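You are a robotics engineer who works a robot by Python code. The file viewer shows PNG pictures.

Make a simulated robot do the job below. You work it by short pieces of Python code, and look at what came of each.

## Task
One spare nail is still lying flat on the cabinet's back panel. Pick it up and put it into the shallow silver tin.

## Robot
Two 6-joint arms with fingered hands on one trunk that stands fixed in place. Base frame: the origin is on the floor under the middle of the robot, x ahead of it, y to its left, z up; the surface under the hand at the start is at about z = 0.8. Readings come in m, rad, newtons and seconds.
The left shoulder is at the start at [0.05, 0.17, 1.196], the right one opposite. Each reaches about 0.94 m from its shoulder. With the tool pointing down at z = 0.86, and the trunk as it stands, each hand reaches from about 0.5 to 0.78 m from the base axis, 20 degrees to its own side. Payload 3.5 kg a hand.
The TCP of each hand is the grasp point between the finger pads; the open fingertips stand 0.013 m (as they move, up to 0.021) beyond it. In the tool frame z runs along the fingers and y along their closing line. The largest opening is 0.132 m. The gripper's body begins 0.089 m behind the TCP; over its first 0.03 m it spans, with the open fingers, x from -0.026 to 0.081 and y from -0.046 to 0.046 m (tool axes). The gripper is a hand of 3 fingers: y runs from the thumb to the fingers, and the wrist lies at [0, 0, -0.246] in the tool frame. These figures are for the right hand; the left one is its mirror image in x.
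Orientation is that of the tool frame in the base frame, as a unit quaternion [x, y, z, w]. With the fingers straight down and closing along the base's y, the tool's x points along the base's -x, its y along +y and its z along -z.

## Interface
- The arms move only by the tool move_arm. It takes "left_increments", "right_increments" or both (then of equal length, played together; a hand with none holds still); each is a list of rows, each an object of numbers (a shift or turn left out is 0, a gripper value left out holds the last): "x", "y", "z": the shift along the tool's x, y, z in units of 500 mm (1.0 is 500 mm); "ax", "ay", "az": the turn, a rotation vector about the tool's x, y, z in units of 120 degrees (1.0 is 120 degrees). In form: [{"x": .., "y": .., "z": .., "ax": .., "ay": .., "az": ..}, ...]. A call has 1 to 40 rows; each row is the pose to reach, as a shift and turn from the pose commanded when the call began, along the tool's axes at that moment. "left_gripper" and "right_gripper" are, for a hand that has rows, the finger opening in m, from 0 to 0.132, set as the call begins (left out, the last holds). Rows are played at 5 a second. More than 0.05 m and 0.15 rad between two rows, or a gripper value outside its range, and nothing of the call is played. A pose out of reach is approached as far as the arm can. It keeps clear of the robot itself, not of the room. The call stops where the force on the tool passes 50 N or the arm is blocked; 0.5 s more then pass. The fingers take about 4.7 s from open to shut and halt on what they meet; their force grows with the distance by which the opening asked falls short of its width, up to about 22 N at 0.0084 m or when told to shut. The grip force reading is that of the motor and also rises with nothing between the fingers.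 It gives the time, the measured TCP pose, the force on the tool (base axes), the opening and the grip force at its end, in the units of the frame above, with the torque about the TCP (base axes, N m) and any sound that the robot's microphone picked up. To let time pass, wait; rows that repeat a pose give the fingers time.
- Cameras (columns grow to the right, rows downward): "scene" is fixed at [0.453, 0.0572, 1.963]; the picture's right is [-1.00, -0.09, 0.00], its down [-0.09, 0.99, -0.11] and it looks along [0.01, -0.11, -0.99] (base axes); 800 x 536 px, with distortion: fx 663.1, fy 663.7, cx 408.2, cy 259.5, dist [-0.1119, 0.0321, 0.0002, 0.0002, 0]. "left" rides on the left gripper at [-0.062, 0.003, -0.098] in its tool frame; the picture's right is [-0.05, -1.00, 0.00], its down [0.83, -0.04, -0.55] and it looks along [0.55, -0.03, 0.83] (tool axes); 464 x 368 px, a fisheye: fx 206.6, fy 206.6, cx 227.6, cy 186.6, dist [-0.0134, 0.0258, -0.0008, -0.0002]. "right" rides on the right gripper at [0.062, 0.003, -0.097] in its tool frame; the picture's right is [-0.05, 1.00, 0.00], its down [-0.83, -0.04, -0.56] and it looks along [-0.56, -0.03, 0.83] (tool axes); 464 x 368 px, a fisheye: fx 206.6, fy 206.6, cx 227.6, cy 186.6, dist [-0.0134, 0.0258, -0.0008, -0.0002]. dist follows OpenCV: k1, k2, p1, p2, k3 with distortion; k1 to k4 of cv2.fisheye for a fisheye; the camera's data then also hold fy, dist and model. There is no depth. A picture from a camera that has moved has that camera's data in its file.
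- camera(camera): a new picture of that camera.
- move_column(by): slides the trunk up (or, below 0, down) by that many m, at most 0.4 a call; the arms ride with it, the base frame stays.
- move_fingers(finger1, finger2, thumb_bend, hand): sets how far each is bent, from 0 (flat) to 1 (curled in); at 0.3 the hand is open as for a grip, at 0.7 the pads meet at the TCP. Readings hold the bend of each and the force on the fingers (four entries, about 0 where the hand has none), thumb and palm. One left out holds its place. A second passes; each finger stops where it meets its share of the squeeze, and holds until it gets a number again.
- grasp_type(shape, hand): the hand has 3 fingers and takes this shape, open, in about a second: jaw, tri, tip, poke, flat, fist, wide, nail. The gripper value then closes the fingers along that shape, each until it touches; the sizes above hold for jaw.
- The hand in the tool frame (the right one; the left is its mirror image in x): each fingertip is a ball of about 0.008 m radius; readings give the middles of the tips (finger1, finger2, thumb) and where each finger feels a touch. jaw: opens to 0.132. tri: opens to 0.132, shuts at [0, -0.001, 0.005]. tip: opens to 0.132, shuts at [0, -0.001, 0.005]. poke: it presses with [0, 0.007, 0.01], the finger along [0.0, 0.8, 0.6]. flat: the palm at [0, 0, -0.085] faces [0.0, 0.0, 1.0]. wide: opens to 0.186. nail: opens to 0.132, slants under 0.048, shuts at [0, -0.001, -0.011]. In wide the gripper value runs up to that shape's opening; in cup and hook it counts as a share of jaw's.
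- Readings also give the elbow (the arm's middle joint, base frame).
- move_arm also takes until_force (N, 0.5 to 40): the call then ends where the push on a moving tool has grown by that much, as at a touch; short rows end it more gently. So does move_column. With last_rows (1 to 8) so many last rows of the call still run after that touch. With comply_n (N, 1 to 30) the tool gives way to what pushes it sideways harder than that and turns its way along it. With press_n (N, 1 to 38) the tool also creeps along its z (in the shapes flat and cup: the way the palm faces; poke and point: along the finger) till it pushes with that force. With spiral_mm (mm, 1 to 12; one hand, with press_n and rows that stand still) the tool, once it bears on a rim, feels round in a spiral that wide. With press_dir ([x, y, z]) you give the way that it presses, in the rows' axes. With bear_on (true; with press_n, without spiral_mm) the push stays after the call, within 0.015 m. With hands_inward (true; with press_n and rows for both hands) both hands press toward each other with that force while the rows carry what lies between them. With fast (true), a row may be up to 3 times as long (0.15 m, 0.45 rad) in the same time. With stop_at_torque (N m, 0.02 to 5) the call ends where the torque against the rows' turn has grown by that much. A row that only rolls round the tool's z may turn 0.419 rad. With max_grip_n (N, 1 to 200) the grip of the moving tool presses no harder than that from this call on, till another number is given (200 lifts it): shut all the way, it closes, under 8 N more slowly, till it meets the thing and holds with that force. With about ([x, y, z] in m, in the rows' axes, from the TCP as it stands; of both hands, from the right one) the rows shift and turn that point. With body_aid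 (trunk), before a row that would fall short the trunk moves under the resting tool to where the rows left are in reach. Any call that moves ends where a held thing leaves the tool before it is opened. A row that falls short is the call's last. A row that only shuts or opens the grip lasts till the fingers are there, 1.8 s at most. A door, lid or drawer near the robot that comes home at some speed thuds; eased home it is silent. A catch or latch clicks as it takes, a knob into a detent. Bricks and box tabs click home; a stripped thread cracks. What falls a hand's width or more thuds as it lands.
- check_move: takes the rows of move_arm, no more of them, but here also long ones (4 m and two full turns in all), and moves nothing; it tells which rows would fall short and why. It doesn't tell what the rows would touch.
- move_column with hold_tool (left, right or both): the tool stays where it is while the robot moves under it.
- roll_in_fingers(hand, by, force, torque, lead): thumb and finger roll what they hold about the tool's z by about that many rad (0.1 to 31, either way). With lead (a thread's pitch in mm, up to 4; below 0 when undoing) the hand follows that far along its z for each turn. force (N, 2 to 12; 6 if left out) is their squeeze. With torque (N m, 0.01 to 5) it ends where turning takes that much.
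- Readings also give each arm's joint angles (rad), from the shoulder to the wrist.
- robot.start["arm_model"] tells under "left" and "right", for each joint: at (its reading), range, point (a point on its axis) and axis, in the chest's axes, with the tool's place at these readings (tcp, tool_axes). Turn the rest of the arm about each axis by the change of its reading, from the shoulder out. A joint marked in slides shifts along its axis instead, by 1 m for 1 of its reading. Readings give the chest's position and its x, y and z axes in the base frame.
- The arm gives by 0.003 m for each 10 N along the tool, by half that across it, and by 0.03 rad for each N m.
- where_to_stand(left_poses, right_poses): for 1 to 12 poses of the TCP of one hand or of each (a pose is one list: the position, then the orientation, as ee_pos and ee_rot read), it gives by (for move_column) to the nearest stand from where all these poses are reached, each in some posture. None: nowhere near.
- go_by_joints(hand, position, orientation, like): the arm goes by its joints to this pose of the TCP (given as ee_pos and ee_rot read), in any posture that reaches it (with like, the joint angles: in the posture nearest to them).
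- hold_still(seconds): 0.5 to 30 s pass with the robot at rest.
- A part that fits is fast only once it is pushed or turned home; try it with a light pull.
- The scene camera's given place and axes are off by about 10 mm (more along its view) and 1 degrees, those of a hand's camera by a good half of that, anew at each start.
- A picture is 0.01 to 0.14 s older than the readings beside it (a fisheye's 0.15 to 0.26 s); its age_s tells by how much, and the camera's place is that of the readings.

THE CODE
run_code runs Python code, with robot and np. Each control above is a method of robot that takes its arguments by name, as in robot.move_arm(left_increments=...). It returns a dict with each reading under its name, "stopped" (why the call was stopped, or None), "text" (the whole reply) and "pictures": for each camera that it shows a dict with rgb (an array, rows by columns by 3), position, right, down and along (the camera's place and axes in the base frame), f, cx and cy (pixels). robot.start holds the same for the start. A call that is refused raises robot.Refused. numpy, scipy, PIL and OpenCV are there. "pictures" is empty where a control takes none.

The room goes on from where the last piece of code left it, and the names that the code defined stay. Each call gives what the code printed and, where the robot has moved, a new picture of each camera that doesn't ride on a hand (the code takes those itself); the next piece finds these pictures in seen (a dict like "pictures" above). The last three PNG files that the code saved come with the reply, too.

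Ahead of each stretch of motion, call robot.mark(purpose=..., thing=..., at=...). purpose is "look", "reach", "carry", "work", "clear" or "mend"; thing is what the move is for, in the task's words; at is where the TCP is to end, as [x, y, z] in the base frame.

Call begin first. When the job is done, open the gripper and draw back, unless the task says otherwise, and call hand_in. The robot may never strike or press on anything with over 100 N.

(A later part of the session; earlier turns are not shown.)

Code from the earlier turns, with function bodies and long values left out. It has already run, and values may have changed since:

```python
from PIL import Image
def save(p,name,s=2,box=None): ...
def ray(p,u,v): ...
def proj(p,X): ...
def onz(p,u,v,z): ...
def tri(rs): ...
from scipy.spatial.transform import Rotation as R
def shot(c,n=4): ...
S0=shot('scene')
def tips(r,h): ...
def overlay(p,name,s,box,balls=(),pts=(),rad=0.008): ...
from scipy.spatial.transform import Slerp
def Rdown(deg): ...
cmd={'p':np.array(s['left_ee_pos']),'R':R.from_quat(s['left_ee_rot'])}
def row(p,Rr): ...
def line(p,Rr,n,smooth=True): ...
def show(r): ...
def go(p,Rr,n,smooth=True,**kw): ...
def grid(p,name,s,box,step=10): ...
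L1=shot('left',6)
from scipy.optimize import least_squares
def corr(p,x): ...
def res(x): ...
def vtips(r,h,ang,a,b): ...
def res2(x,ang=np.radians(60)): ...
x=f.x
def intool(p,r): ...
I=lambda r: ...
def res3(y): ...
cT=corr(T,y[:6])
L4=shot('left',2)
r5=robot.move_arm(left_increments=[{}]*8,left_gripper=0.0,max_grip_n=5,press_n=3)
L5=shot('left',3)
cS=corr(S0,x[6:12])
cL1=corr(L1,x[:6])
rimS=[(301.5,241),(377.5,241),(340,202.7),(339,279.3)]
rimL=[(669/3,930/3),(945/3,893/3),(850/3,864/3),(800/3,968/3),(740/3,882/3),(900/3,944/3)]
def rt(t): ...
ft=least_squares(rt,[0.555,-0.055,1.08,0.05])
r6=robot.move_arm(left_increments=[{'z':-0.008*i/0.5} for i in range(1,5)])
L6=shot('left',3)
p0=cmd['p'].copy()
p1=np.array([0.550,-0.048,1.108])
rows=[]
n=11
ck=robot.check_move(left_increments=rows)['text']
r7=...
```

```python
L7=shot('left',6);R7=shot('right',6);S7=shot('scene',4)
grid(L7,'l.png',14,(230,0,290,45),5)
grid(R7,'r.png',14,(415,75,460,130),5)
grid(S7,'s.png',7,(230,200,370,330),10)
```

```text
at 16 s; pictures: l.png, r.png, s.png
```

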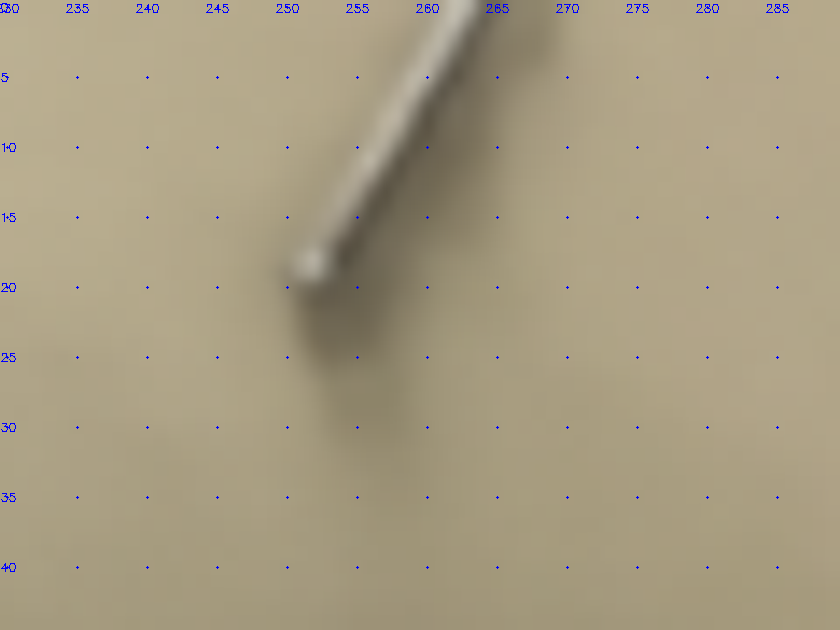

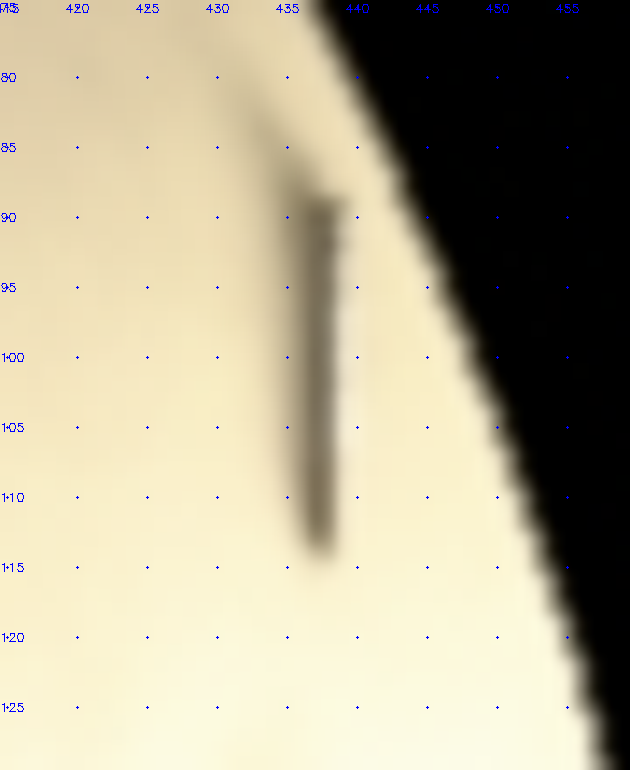

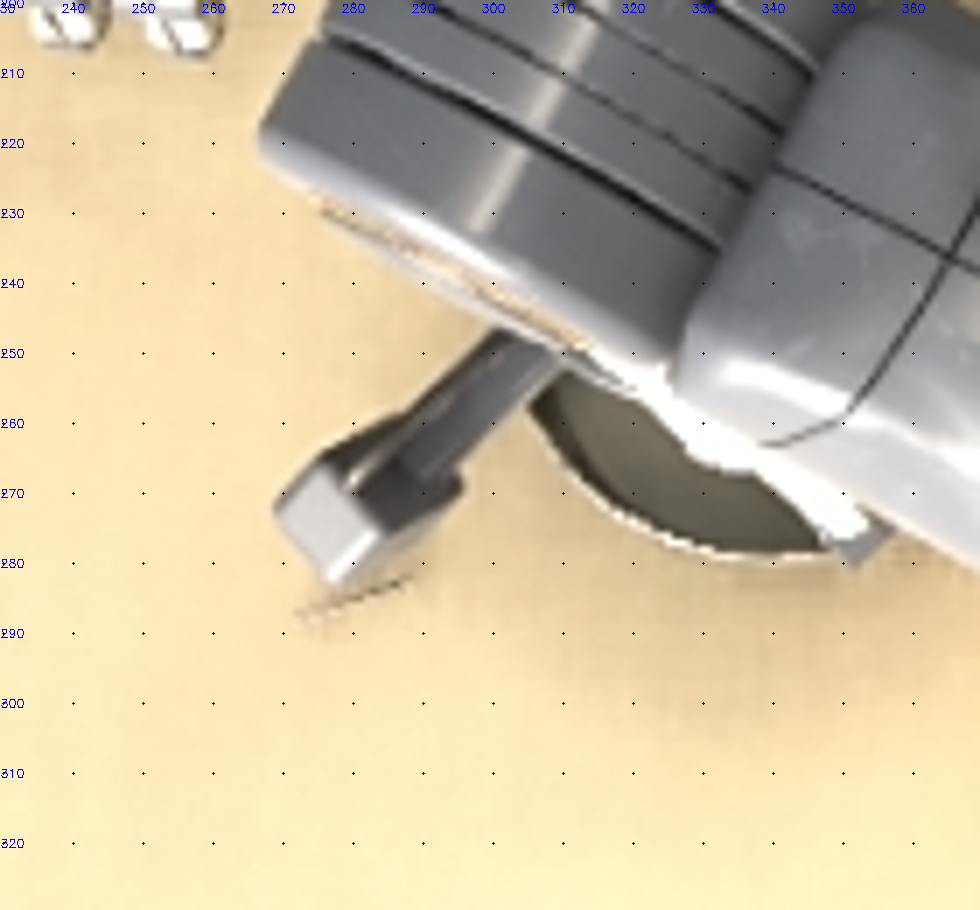

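```python
cL7=corr(L7,x[:6]);zs=1.0495
a=onz(cS,288.6,282.3,zs+0.0015);b=onz(cS,271.6,287.7,zs+0.0008);print(a,b,(a+b)/2,np.linalg.norm(a-b),np.degrees(np.arctan2(*(b-a)[[1,0]])))
a=onz(cL7,252.2,18.8,zs+0.0015);b=onz(cL7,263.2,0,zs+0.001);print(a,b,a+(b-a)/np.linalg.norm(b-a)*0.012,np.degrees(np.arctan2(*(b-a)[[1,0]])))
a=onz(R7,437.8,88.6,zs+0.0015);b=onz(R7,437.6,114.4,zs+0.001);print(a,b,np.linalg.norm(a-b),np.degrees(np.arctan2(*(b-a)[[1,0]])))
rim7=[(457/3,435/3),(937/3,440/3),(695/3,225/3),(695/3,667/3),(540/3,279/3),(870/3,290/3)]
def rt(t):
    return [ (np.linalg.norm(onz(c,u,v,t[2])[:2]-t[:2])-t[3])*1000 for c,l in((cS,rimS),(cL1,rimL),(cL7,rim7)) for u,v in l]
ft=least_squares(rt,[0.555,-0.055,1.08,0.05]);print('tin',ft.x,ft.fun.round(1))
def onx(p,u,v,xx):
    o,d=ray(p,u,v); return o+d*(xx-o[0])/d[0]
for nm,u,v,xx in[('shut f DIP',520,444,-0.021),('shut f PIP',302,527,-0.022),('shut t DIP',863,531,-0.010),('shut t PIP',1062,636,-0.011),('open f DIP',453,446,-0.021),('open f PIP',245,540,-0.022),('open t DIP',914,532,-0.010),('open t PIP',1098,648,-0.011)]:
    print(nm,onx(cT,u/3,v/3,xx))
```

```text
[0.6197 0.0102 1.051 ] [0.6429 0.0195 1.0503] [0.6313 0.0148 1.0507] 0.02495564450270984 21.92941237108146
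[0.6208 0.0116 1.051 ] [0.6368 0.0181 1.0505] [0.6319 0.0161 1.0507] 22.204374858866185
[0.6168 0.0062 1.051 ] [0.6387 0.0155 1.0505] 0.023762088723920324 22.977635958666465
tin [ 0.5498 -0.0481  1.0933  0.0505] [-0.2  0.4  0.5  1.  -0.1 -0.6 -1.  -2.5 -0.4  2.1  0.  -0.4  0.2  0.3  0.3  0.3]
shut f DIP [-0.021   0.0246 -0.0164]
shut f PIP [-0.022   0.0458 -0.0425]
shut t DIP [-0.01   -0.0272 -0.0175]
shut t PIP [-0.011  -0.0501 -0.0429]
open f DIP [-0.021   0.0346 -0.0175]
open f PIP [-0.022   0.0526 -0.0458]
open t DIP [-0.01   -0.0361 -0.0168]
open t PIP [-0.011  -0.0552 -0.0455]
at 16 s; pictures: none, as the robot has not moved
```

```python
ims=[]
for p in (L4,L5,L6,L7):
    a=p['rgb'][140:215,212:256].astype(float)
    a=np.clip((a-20)/(190-20),0,1)*255
    ims.append(np.array(Image.fromarray(a.astype(np.uint8)).resize((44*9,75*9),Image.LANCZOS)))
Image.fromarray(np.hstack(ims)).save('c.png')
print(r5['text']);print(r7['text'][-400:])
```

```text
t: 12.1
left_ee_pos: [0.6234, 0.1012, 1.046]
left_ee_rot: [-0.386, 0.922, 0.001, -0.001]
left_ft_force: [0.2, 1.2, 3.5]
left_mean force: [-0.53, 0.68, 2.89]
left_ft_torque: [0.01, -0.02, -0.04]
left_opening: 0.0
left_grip_force: 5.3
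left_shape: nail
left_bend: [0.76, 0.76, 0.89]
left_finger forces: [3.2, 3.0, 0.1, 0.0, 3.5, 0.0]
left_fingertips: [[-0.0121, 0.0048, -0.0107], [0.0112, 0.0048, -0.0109], [0.0005, -0.0082, -0.0127]]
left_touch: [[-0.0108, 0.0025, -0.0055], [0.0123, 0.0016, -0.0051], [-0.0003, -0.002, -0.0061]]
left_joint angles: [-0.12, 1.738, 0.0, 0.164, 0.0, -1.74, 2.482]
left_elbow: [0.5256, 0.1127, 1.277]
right_ee_pos: [0.6843, -0.17, 1.0795]
right_ee_rot: [0.0, 1.0, 0.001, -0.001]
right_ft_force: [-0.6, -0.2, -0.7]
right_mean force: [-0.17, -0.16, 0.06]
right_ft_torque: [-0.01, 0.0, -0.01]
right_opening: 0.132
right_grip_force: 0.0
right_shape: jaw
right_bend: [0.3, 0.3, 0.3]
right_finger forces: [0.0, 0.0, 0.1, 0.0, 0.0, 0.0]
right_fingertips: [[0.0123, 0.0743, 0.0053], [-0.0127, 0.0739, 0.0047], [-0.0007, -0.075, 0.0036]]
right_joint angles: [0.0, 1.773, 0.0, 0.225, 0.0, -1.775, -1.571]
right_elbow: [0.5832, -0.1699, 1.3072]
left joints allow a turn about the tool's z of: [5.411, -0.524]
trunk travel left (down, up): [-0.681, 0.029]
chest position: [0.0014, 0.0001, 1.1948]
chest axes: [[1.0, 0.0, -0.0009], [0.0, 1.0, 0.0], [0.0009, 0.0, 1.0]]
43, 0.0053], [-0.0127, 0.0739, 0.0047], [-0.0007, -0.075, 0.0036]]
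right_joint angles: [0.0, 1.773, 0.0, 0.225, 0.0, -1.775, -1.571]
right_elbow: [0.5832, -0.1699, 1.3072]
left joints allow a turn about the tool's z of: [5.76, -0.175]
trunk travel left (down, up): [-0.681, 0.029]
chest position: [0.0016, -0.0001, 1.1948]
chest axes: [[1.0, 0.0, -0.0011], [0.0, 1.0, 0.0003], [0.0011, -0.0003, 1.0]]
at 16 s; pictures: c.png
```

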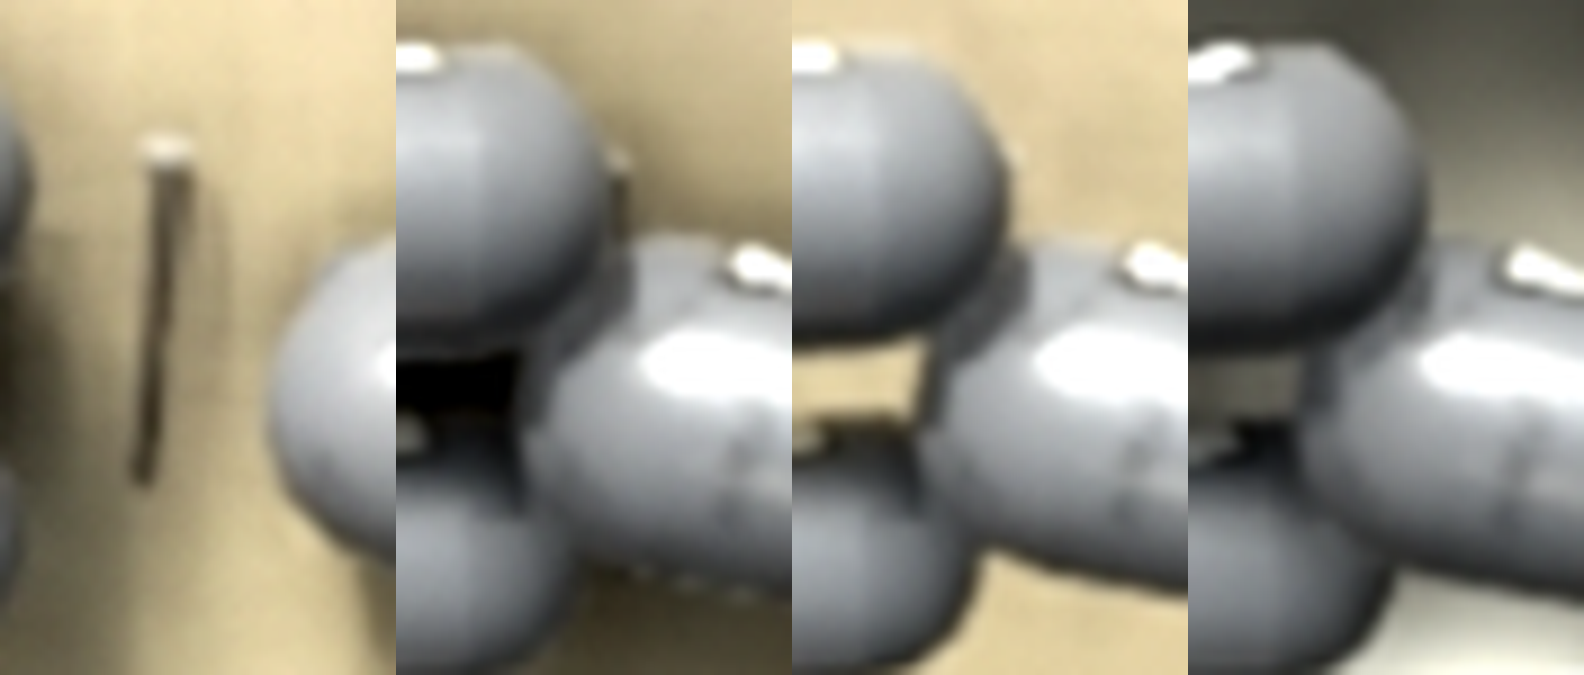

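```python
def bez(p1,c1,c2,R1,n,ease=lambda t:t*t*(3-2*t)):
    p0=cmd['p'];sl=Slerp([0,1],R.concatenate([cmd['R'],R1]));rows=[]
    for t in np.arange(1,n+1)/n:
        u=min(1,ease(t));p=(1-u)**3*p0+3*(1-u)**2*u*np.array(c1)+3*(1-u)*u*u*np.array(c2)+u**3*np.array(p1)
        print(p,np.linalg.norm(p[:2]-ft.x[:2]).round(3));rows.append(row(p,sl(u)))
    return rows
R2=Rdown(22)*R.from_euler('x',-1.5,degrees=True)
print('thumb-side height',R2.apply([0,-0.015,0])[2])
p1=np.array([0.632,0.0145,1.053])
rows=bez(p1,[0.61,-0.002,1.118],[0.634,0.016,1.135],R2,13)
ck=robot.check_move(left_increments=rows)['text'];print(ck)
if ck.startswith('every row'):
    robot.mark(purpose='mend',thing='spare nail',at=[0.632,0.0145,1.046])
    r8=robot.move_arm(left_increments=rows,left_gripper=0.013);cmd['p']=p1;cmd['R']=R2;show(r8)
    L8=shot('left',5)
    grid(L8,'l.png',10,(160,120,300,230))
```

```text
thumb-side height -0.00039265422461809744
[ 0.553  -0.0457  1.1085] 0.004
[ 0.561  -0.0395  1.11  ] 0.014
[ 0.5724 -0.0309  1.1122] 0.028
[ 0.5852 -0.021   1.1146] 0.045
[ 0.598  -0.0113  1.1164] 0.061
[ 0.6094 -0.0027  1.1162] 0.075
[0.6185 0.0043 1.1129] 0.086
[0.6251 0.0093 1.1056] 0.095
[0.6293 0.0124 1.0946] 0.1
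[0.6314 0.014  1.0811] 0.103
[0.6321 0.0145 1.0675] 0.103
[0.6321 0.0146 1.0571] 0.103
[0.632  0.0145 1.053 ] 0.103
every row is in reach
left fingertips at the last pose, as now bent (base frame): [[0.641, 0.022, 1.065], [0.619, 0.013, 1.065], [0.634, 0.008, 1.066]]
stopped: None
t: 18.9
left_ee_pos: [0.6326, 0.0137, 1.0535]
left_ee_rot: [-0.191, 0.981, 0.011, -0.002]
left_ft_force: [0.0, -1.2, -0.5]
left_ft_torque: [0.01, -0.02, 0.01]
left_opening: 0.0122
left_grip_force: 0.1
left_shape: nail
left_bend: [0.71, 0.71, 0.56]
left_finger forces: [0.0, 0.0, 0.0, 0.0, 0.0, 0.1]
left_fingertips: [[-0.0121, 0.0146, -0.0107], [0.0121, 0.0145, -0.0099], [-0.0007, -0.0157, -0.0123]]
left_joint angles: [-0.269, 1.742, 0.0, 0.194, -0.019, -1.756, 2.222]
left_elbow: [0.5386, 0.0342, 1.2856]
left joints allow a turn about the tool's z of: [5.236, -0.698]
at 19 s; pictures: scene, l.png
```

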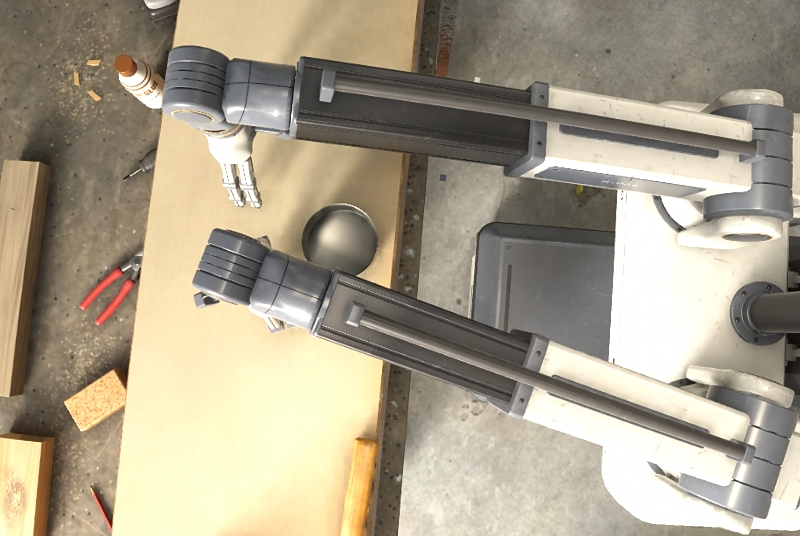

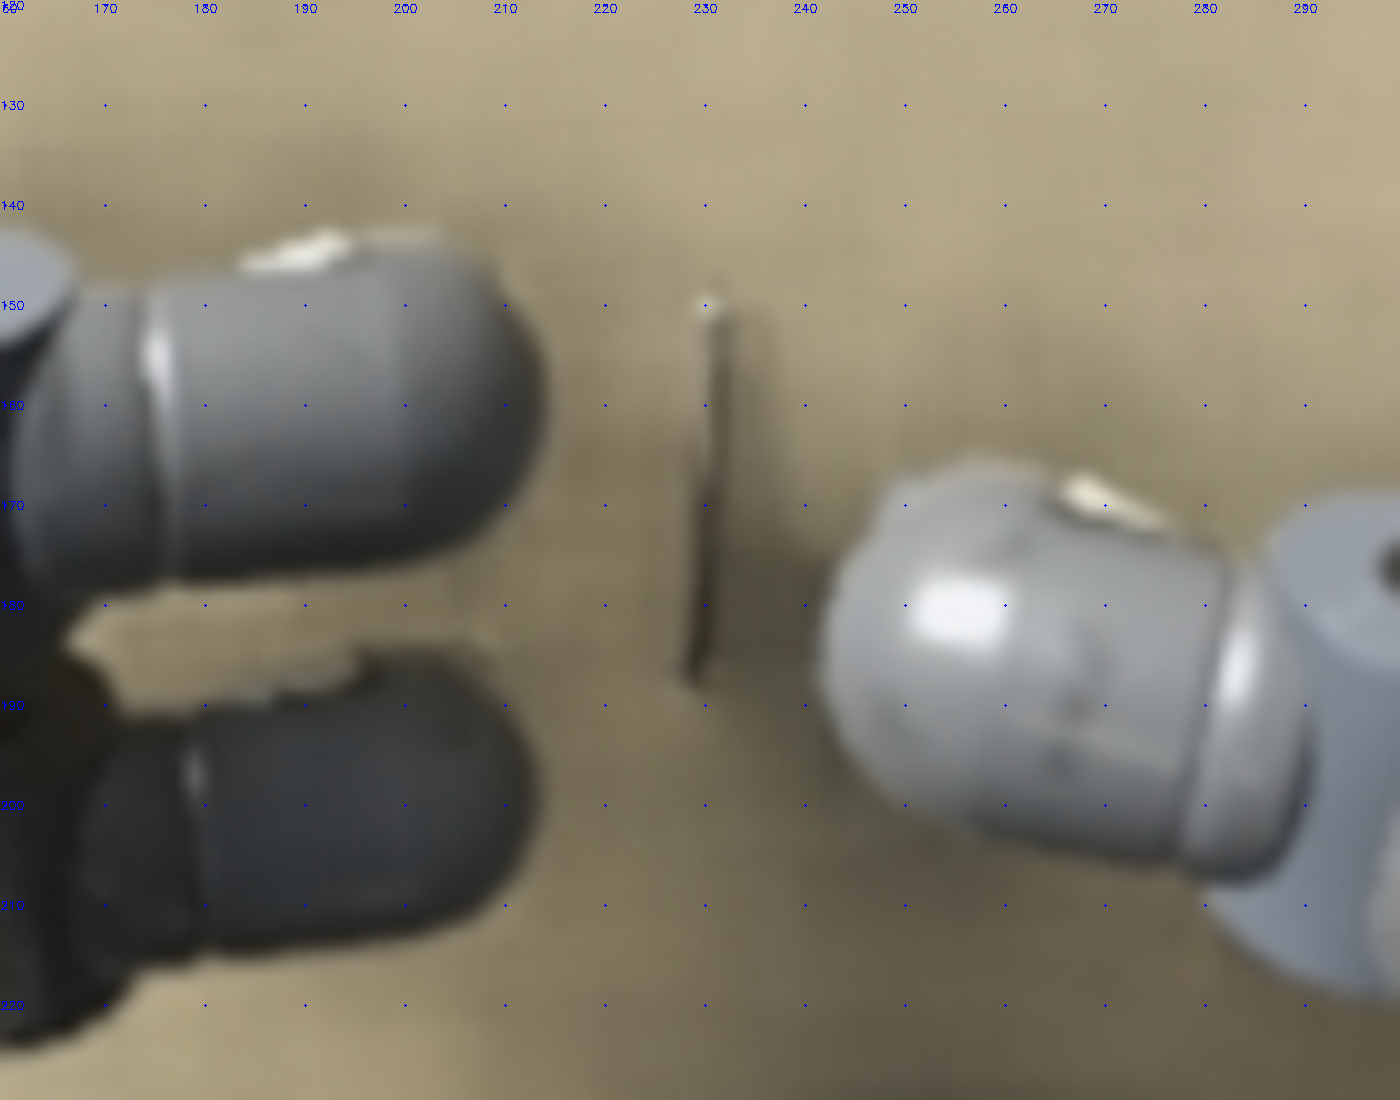

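```python
r9=robot.move_arm(left_increments=[{'x':0.0026,'z':0.003}]*10,press_n=4);show(r9)
L9=shot('left',4)
grid(L9,'l.png',10,(160,120,300,230))
```

```text
stopped: None
t: 21.1
left_ee_pos: [0.6311, 0.0136, 1.0474]
left_ee_rot: [-0.191, 0.981, 0.011, -0.001]
left_ft_force: [-0.3, -0.9, 3.1]
left_mean force: [-0.03, -0.41, 2.58]
left_ft_torque: [-0.03, -0.01, -0.02]
left_opening: 0.013
left_grip_force: 0.1
left_shape: nail
left_bend: [0.71, 0.71, 0.56]
left_finger forces: [0.2, 0.4, 0.0, 0.1, 2.9, 0.0]
left_fingertips: [[-0.0124, 0.0146, -0.011], [0.012, 0.0138, -0.0111], [-0.0006, -0.0146, -0.0121]]
left_touch: [-, -, [-0.0001, -0.0153, -0.0029]]
left_joint angles: [-0.271, 1.733, 0.0, 0.19, -0.019, -1.744, 2.224]
left_elbow: [0.5378, 0.0342, 1.2781]
left joints allow a turn about the tool's z of: [5.236, -0.698]
at 21 s; pictures: scene, l.png
```

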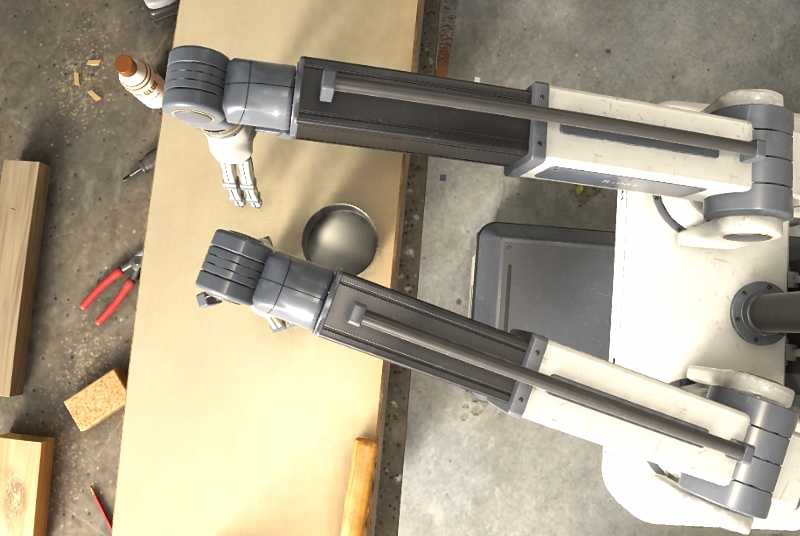

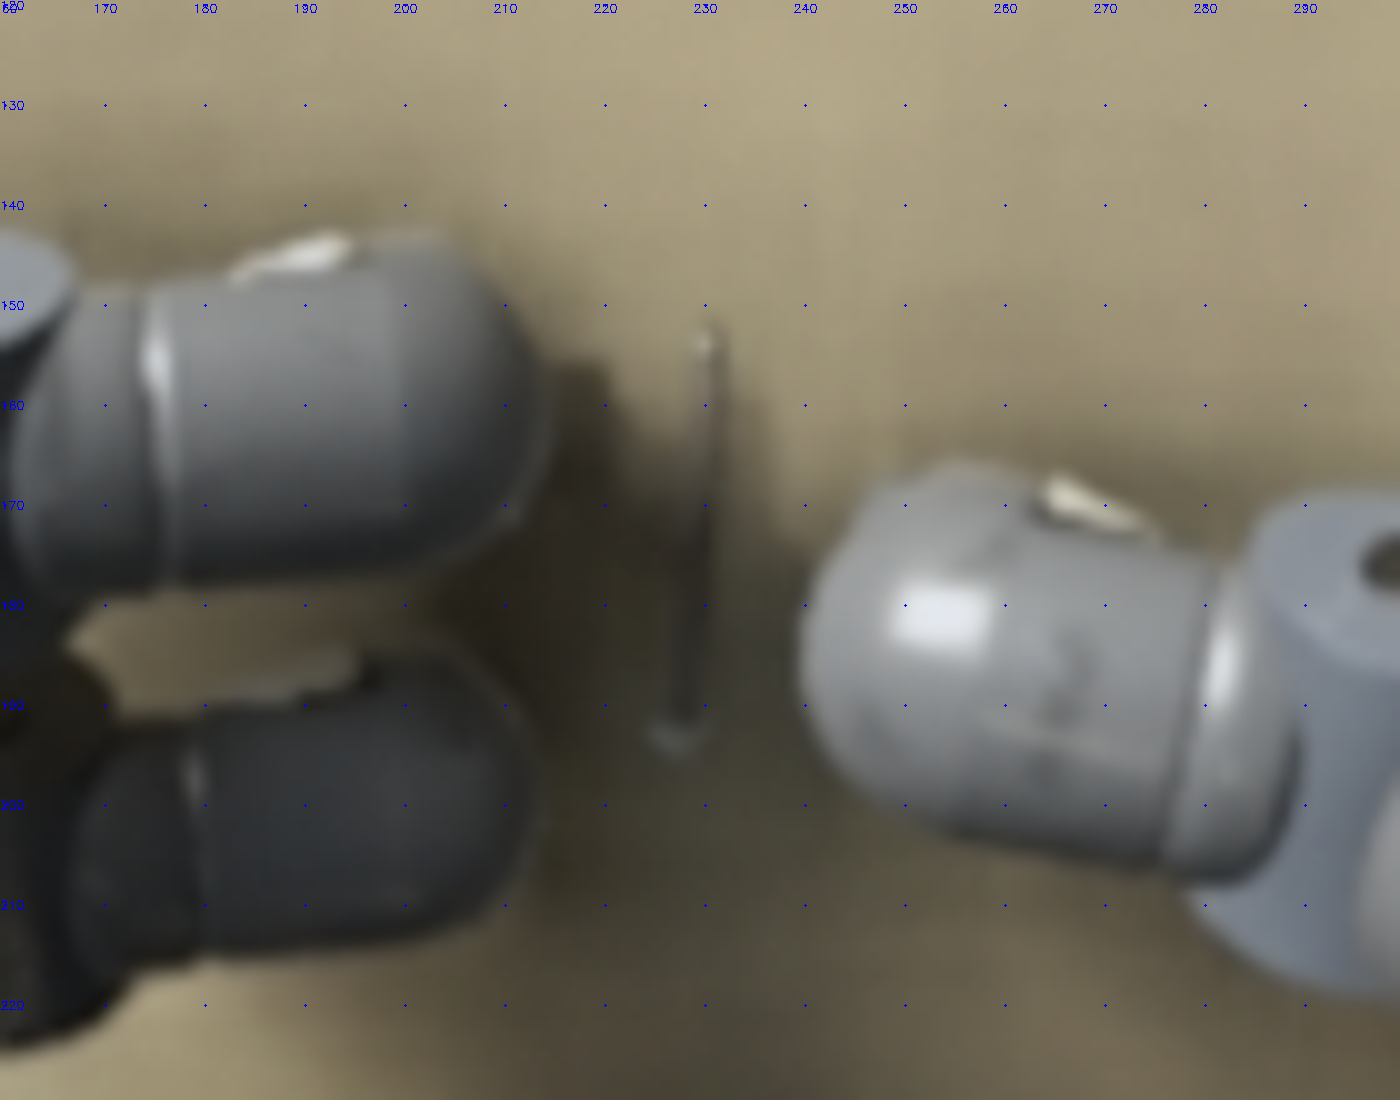

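```python
r10=robot.move_arm(left_increments=[{}]*8,left_gripper=0.0,max_grip_n=5,press_n=4);show(r10)
L10=shot('left',3)
grid(L10,'l.png',10,(160,120,300,230))
```

```text
stopped: None
t: 23.7
left_ee_pos: [0.629, 0.0155, 1.046]
left_ee_rot: [-0.191, 0.981, 0.011, -0.002]
left_ft_force: [0.4, 0.0, 4.2]
left_mean force: [-0.6, 0.82, 3.36]
left_ft_torque: [-0.02, 0.03, -0.03]
left_opening: 0.0
left_grip_force: 5.0
left_shape: nail
left_bend: [0.77, 0.77, 0.89]
left_finger forces: [1.9, 5.8, 0.0, 0.0, 4.3, 0.0]
left_fingertips: [[-0.0121, 0.0039, -0.0122], [0.0119, 0.004, -0.012], [-0.0001, -0.0073, -0.0133]]
left_touch: [[-0.012, -0.0011, -0.0062], [0.0107, 0.0008, -0.0053], [-0.0009, -0.0034, -0.007]]
left_joint angles: [-0.269, 1.73, 0.0, 0.19, -0.019, -1.745, 2.224]
left_elbow: [0.5383, 0.0365, 1.276]
left joints allow a turn about the tool's z of: [5.236, -0.698]
at 24 s; pictures: scene, l.png
```

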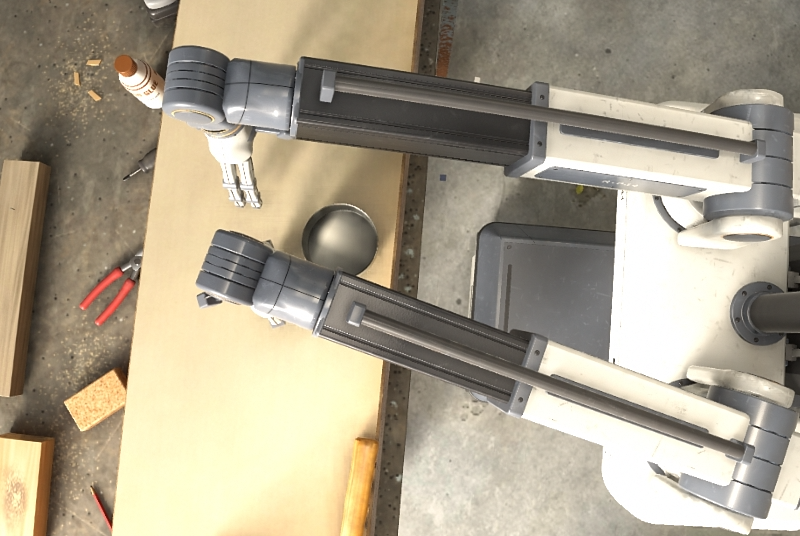

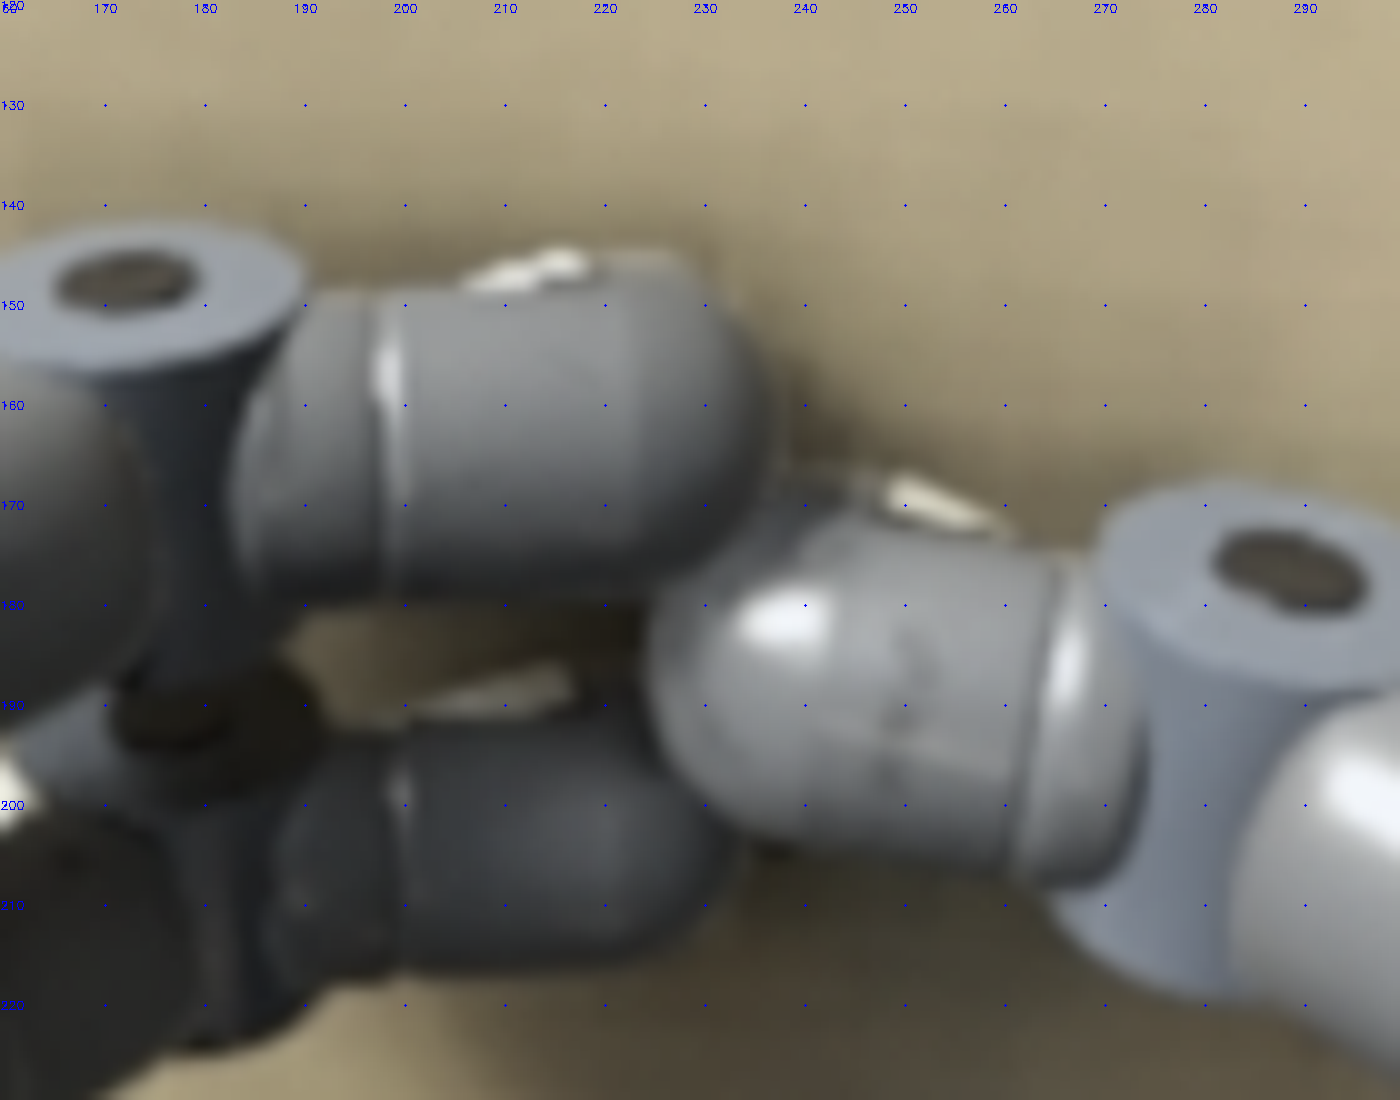

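```python
g7=least_squares(lambda t:[(np.linalg.norm(onz(cT,u,v,t[2])[:2]-t[:2])-0.0505)*1000 for u,v in rim7],[0,0,0.015]);print('rim in tool frame at r7',g7.x)
tinc=np.array([0.550,-0.048,1.108])+Rdown(45.3).apply(g7.x);print(tinc)
tinc=(tinc[:2]+ft.x[:2])/2
cmd['p']=np.array([0.6307,0.0142,1.0455])
p0=cmd['p'].copy();dv=np.r_[tinc-p0[:2],0]
way=[(0,1.0535),(0,1.0615),(0,1.0695),(0.01,1.079),(0.06,1.090),(0.18,1.100),(0.38,1.105),(0.60,1.105),(0.80,1.102),(0.93,1.095),(0.99,1.085),(1,1.078)]
rows=[]
for u,z in way:
    p=p0+u*dv;p[2]=z;rows.append(row(p,cmd['R']))
ck=robot.check_move(left_increments=rows)['text'];print(ck,p)
if ck.startswith('every row') and np.linalg.norm(tinc-[0.55,-0.048])<0.004:
    robot.mark(purpose='carry',thing='spare nail',at=[float(v) for v in p])
    r11=robot.move_arm(left_increments=rows);cmd['p']=p;show(r11)
    L11=shot('left',3)
    grid(L11,'l.png',3,(0,0,464,368),20)
```

```text
rim in tool frame at r7 [-0.0001 -0.003   0.0146]
[ 0.5521 -0.05    1.0934]
every row is in reach
left fingertips at the last pose, as now bent (base frame): [[0.56, -0.041, 1.088], [0.538, -0.05, 1.088], [0.553, -0.056, 1.089]] [ 0.551  -0.0491  1.078 ]
stopped: None
t: 26.5
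left_ee_pos: [0.5498, -0.05, 1.0758]
left_ee_rot: [-0.191, 0.981, 0.011, -0.002]
left_ft_force: [0.0, -0.6, -0.4]
left_ft_torque: [0.02, -0.03, -0.01]
left_opening: 0.0
left_grip_force: 4.7
left_shape: nail
left_bend: [0.77, 0.77, 0.89]
left_finger forces: [1.6, 1.6, 0.0, 0.0, 3.2, 0.0]
left_fingertips: [[-0.0121, 0.0039, -0.0122], [0.0115, 0.0029, -0.0101], [-0.0001, -0.0073, -0.0133]]
left_touch: [[-0.0095, -0.0017, -0.0069], [0.0078, -0.0011, -0.0068], [0.0009, -0.0031, -0.007]]
left_joint angles: [-0.422, 1.799, 0.0, 0.143, -0.017, -1.815, 2.375]
left_elbow: [0.4611, -0.0141, 1.2988]
left joints allow a turn about the tool's z of: [5.236, -0.524]
at 27 s; pictures: scene, l.png
```

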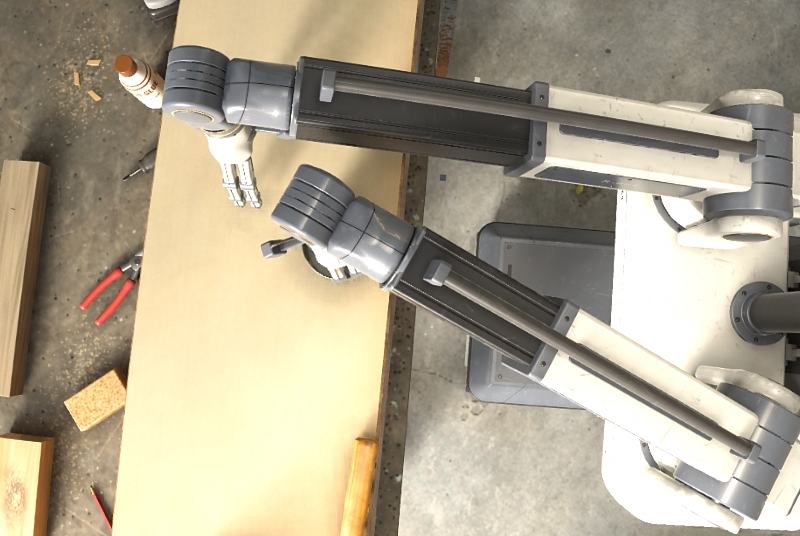

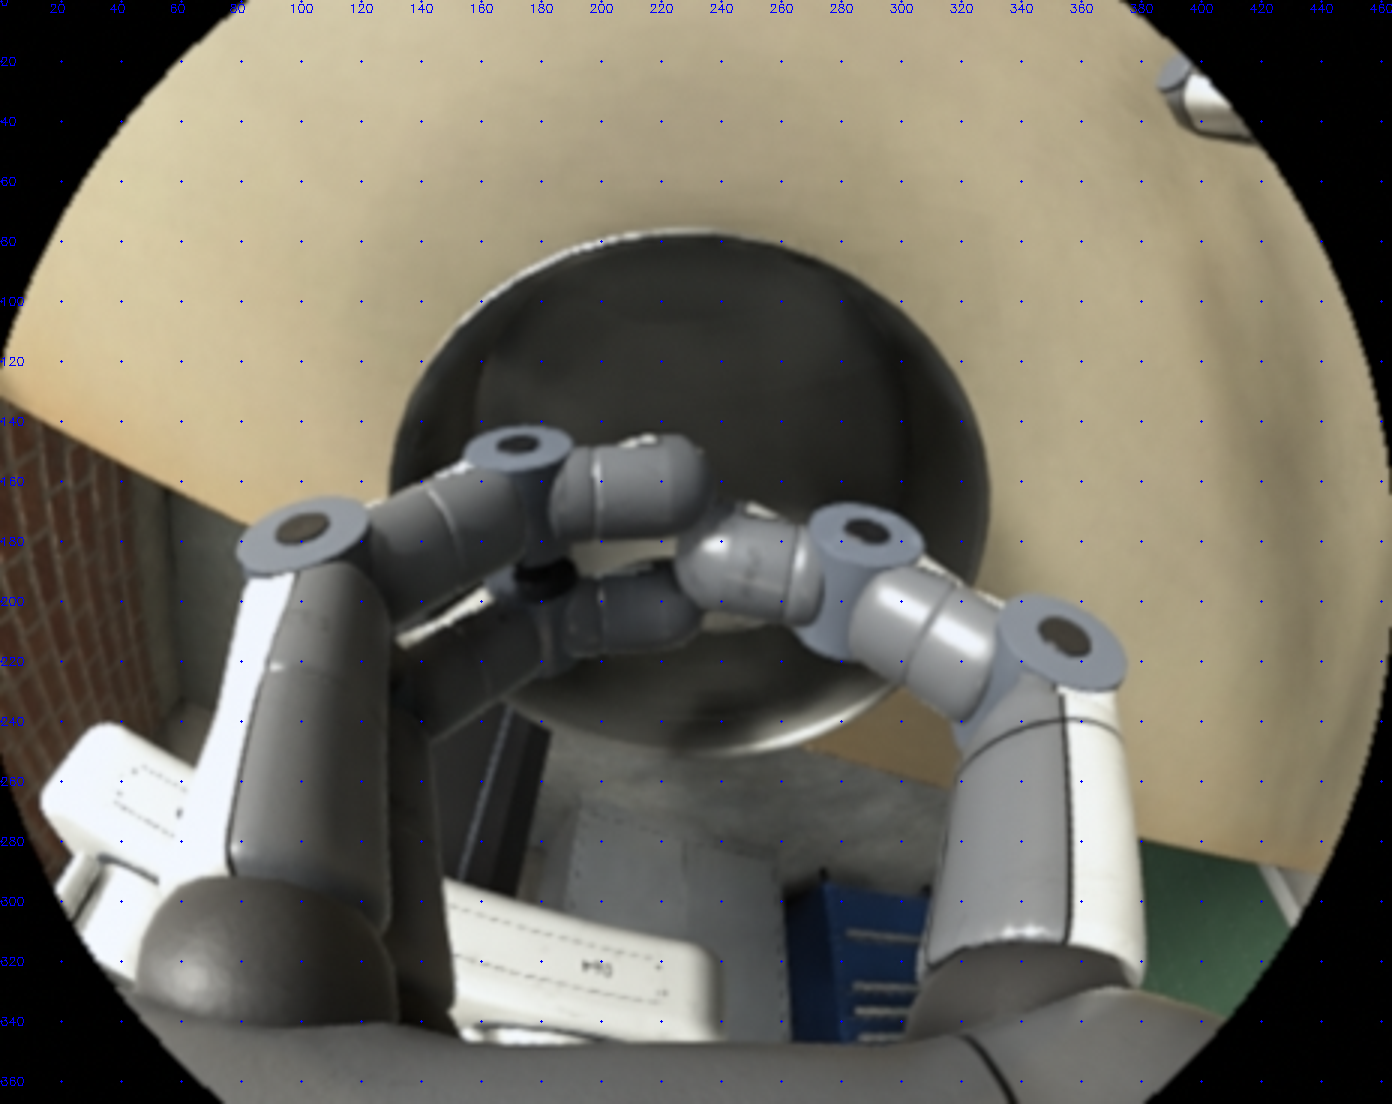

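```python
robot.mark(purpose='clear',thing='spare nail',at=[float(v) for v in cmd['p']])
r12=robot.move_arm(left_increments=[{}]*3,left_gripper=0.009);show(r12)
L12=shot('left',4)
grid(L12,'l.png',5,(110,60,350,270),20)
```

```text
stopped: None
t: 28.1
left_ee_pos: [0.5501, -0.0499, 1.0762]
left_ee_rot: [-0.191, 0.981, 0.011, -0.002]
left_ft_force: [0.2, 0.5, 0.7]
left_mean force: [-0.06, 0.05, 0.05]
left_ft_torque: [0.02, -0.01, 0.0]
left_opening: 0.0089
left_grip_force: 0.1
left_shape: nail
left_bend: [0.72, 0.73, 0.58]
left_finger forces: [0.0, 0.1, 0.1, 0.0, 0.0, 0.0]
left_fingertips: [[-0.0122, 0.012, -0.0118], [0.0124, 0.0124, -0.0108], [0.0001, -0.0128, -0.0126]]
left_joint angles: [-0.421, 1.798, 0.0, 0.143, -0.017, -1.815, 2.374]
left_elbow: [0.4611, -0.0141, 1.2988]
left joints allow a turn about the tool's z of: [5.236, -0.524]
at 28 s; pictures: scene, l.png
```

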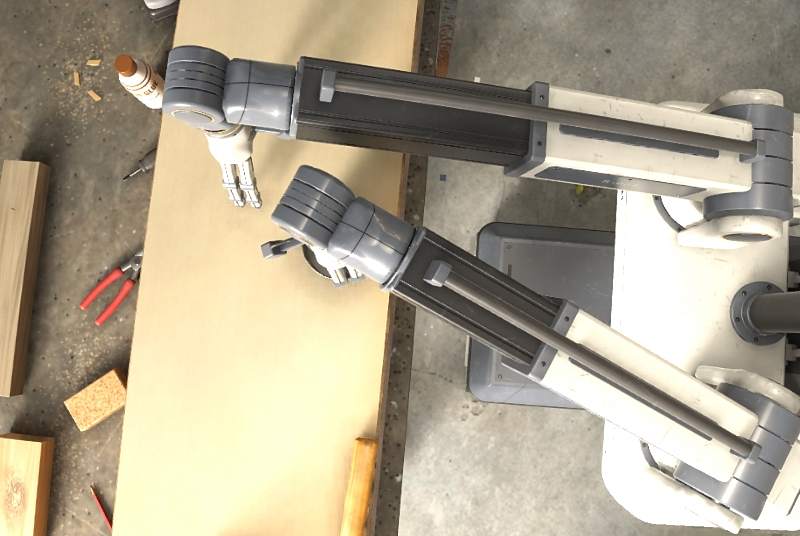

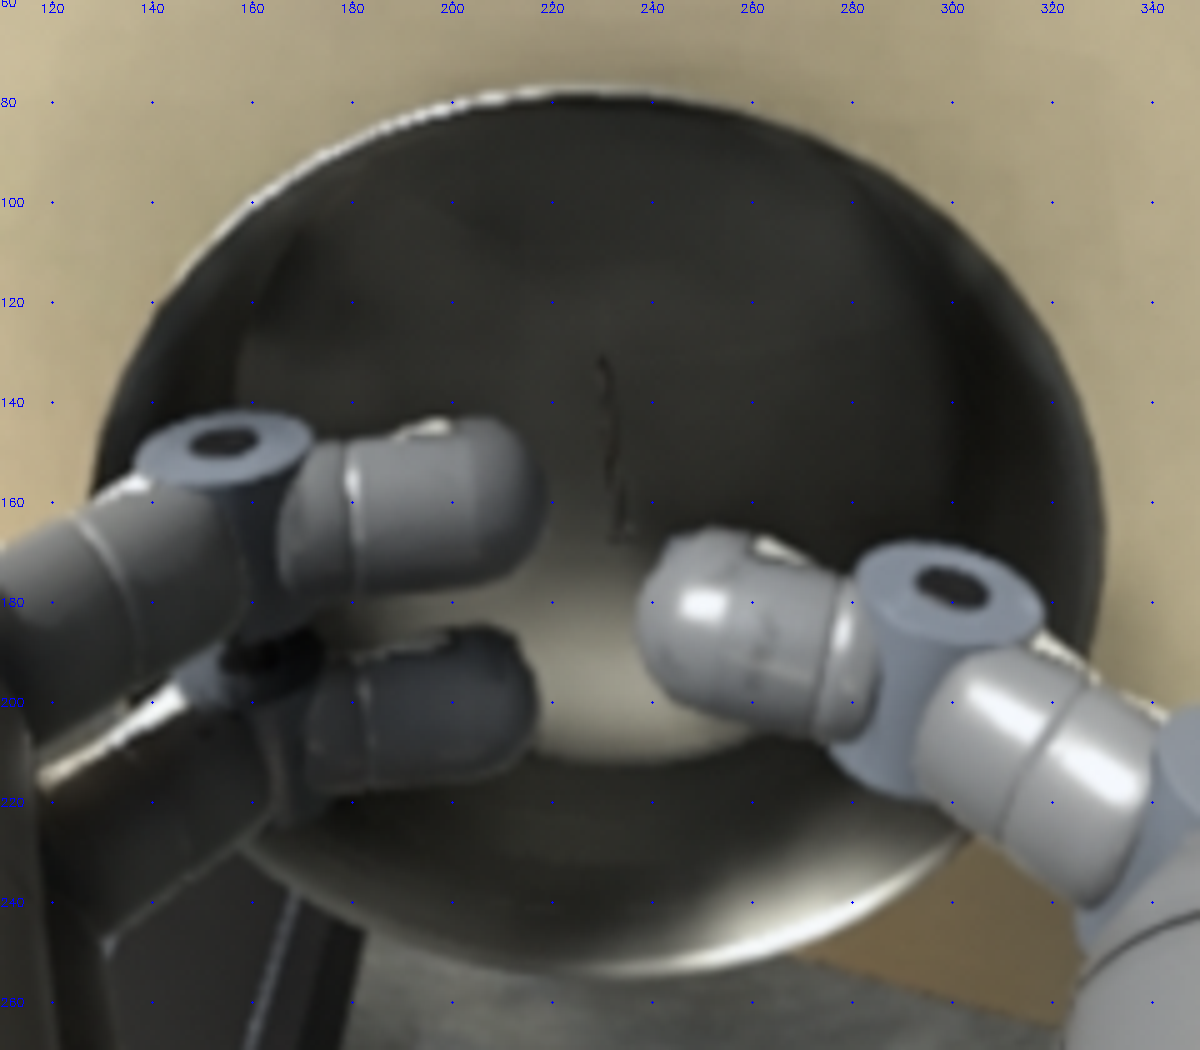

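```python
end=np.array([0.61,0.12,1.17])
robot.mark(purpose='clear',thing='shallow silver tin',at=[float(v) for v in end])
r13=go(cmd['p']+[0,0,0.04],cmd['R'],3,smooth=False)
rows=bez(end,cmd['p']+[0,0.01,0.04],end-[0.02,0.06,0],Rdown(10),12)
ck=robot.check_move(left_increments=rows)['text'];print(ck)
if r13['stopped'] is None and ck.startswith('every row'):
    r14=robot.move_arm(left_increments=rows,left_gripper=0.08);show(r14)
S14=shot('scene',5)
a=np.hstack([S0['rgb'][190:295,288:393],S14['rgb'][190:295,288:393]])
Image.fromarray(a).resize((210*6,105*6),Image.BICUBIC).save('s.png')
```

```text
[ 0.551  -0.0484  1.1203] 0.001
[ 0.5516 -0.0454  1.1264] 0.003
[ 0.5536 -0.0384  1.1348] 0.01
[ 0.5578 -0.0256  1.1437] 0.024
[ 0.5645 -0.0068  1.1521] 0.044
[0.573  0.0167 1.159 ] 0.069
[0.5824 0.0425 1.1641] 0.096
[0.5916 0.0677 1.1673] 0.123
[0.5995 0.0895 1.1691] 0.146
[0.6053 0.1061 1.1698] 0.164
[0.6088 0.1164 1.17  ] 0.175
[0.61 0.12 1.17] 0.179
every row is in reach
left fingertips at the last pose, as now bent (base frame): [[0.619, 0.134, 1.179], [0.595, 0.13, 1.179], [0.611, 0.107, 1.18]]
stopped: None
t: 31.9
left_ee_pos: [0.6082, 0.1196, 1.1681]
left_ee_rot: [-0.09, 0.996, 0.0, 0.0]
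left_ft_force: [-0.6, -0.3, -0.9]
left_ft_torque: [0.01, 0.03, 0.0]
left_opening: 0.0788
left_grip_force: 0.0
left_shape: nail
left_bend: [0.46, 0.46, 0.46]
left_finger forces: [0.0, 0.1, 0.1, 0.0, 0.0, 0.0]
left_fingertips: [[-0.0119, 0.0477, 0.0059], [0.0123, 0.0485, 0.0048], [0.0004, -0.0486, 0.0038]]
left_joint angles: [-0.089, 1.944, 0.0, 0.182, 0.002, -1.944, 1.84]
left_elbow: [0.5143, 0.1291, 1.3803]
left joints allow a turn about the tool's z of: [4.712, -1.047]
at 32 s; pictures: scene, s.png
```

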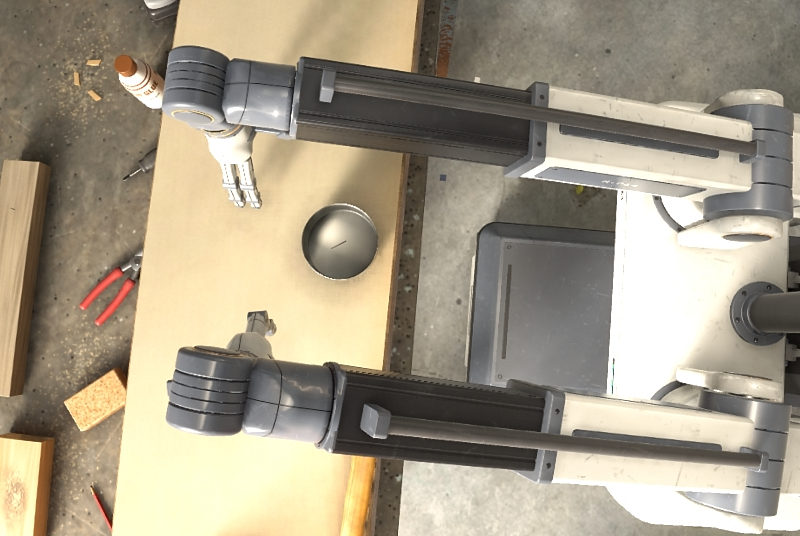

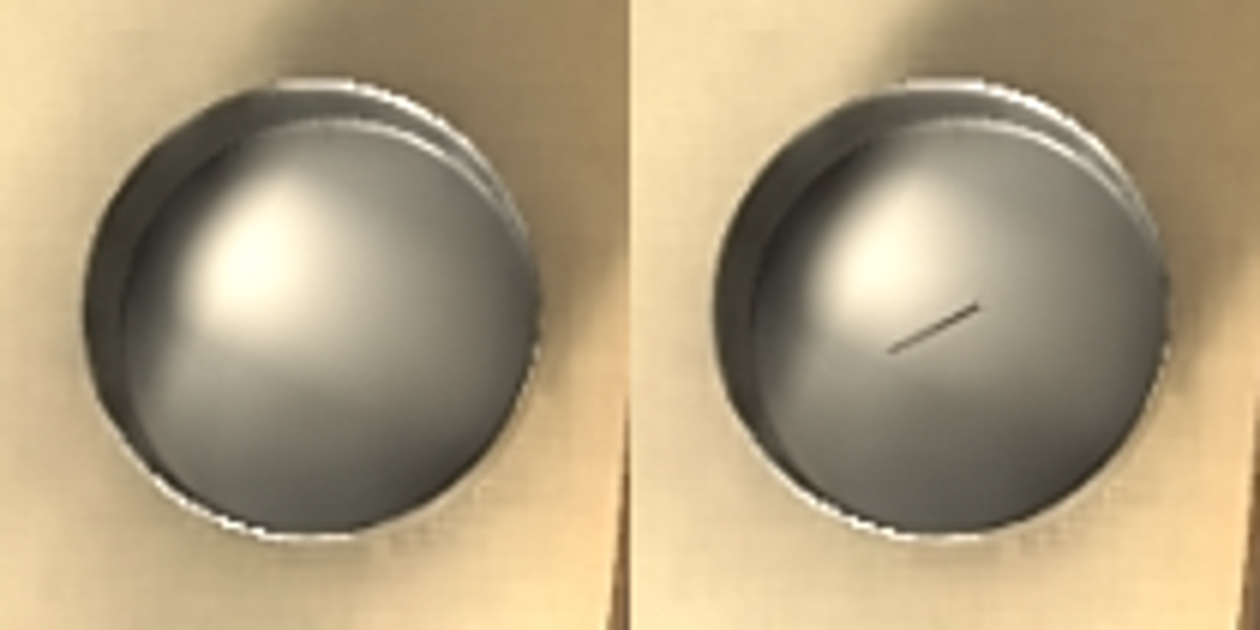

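Request:
hand_in()

```text
Handed in.
```

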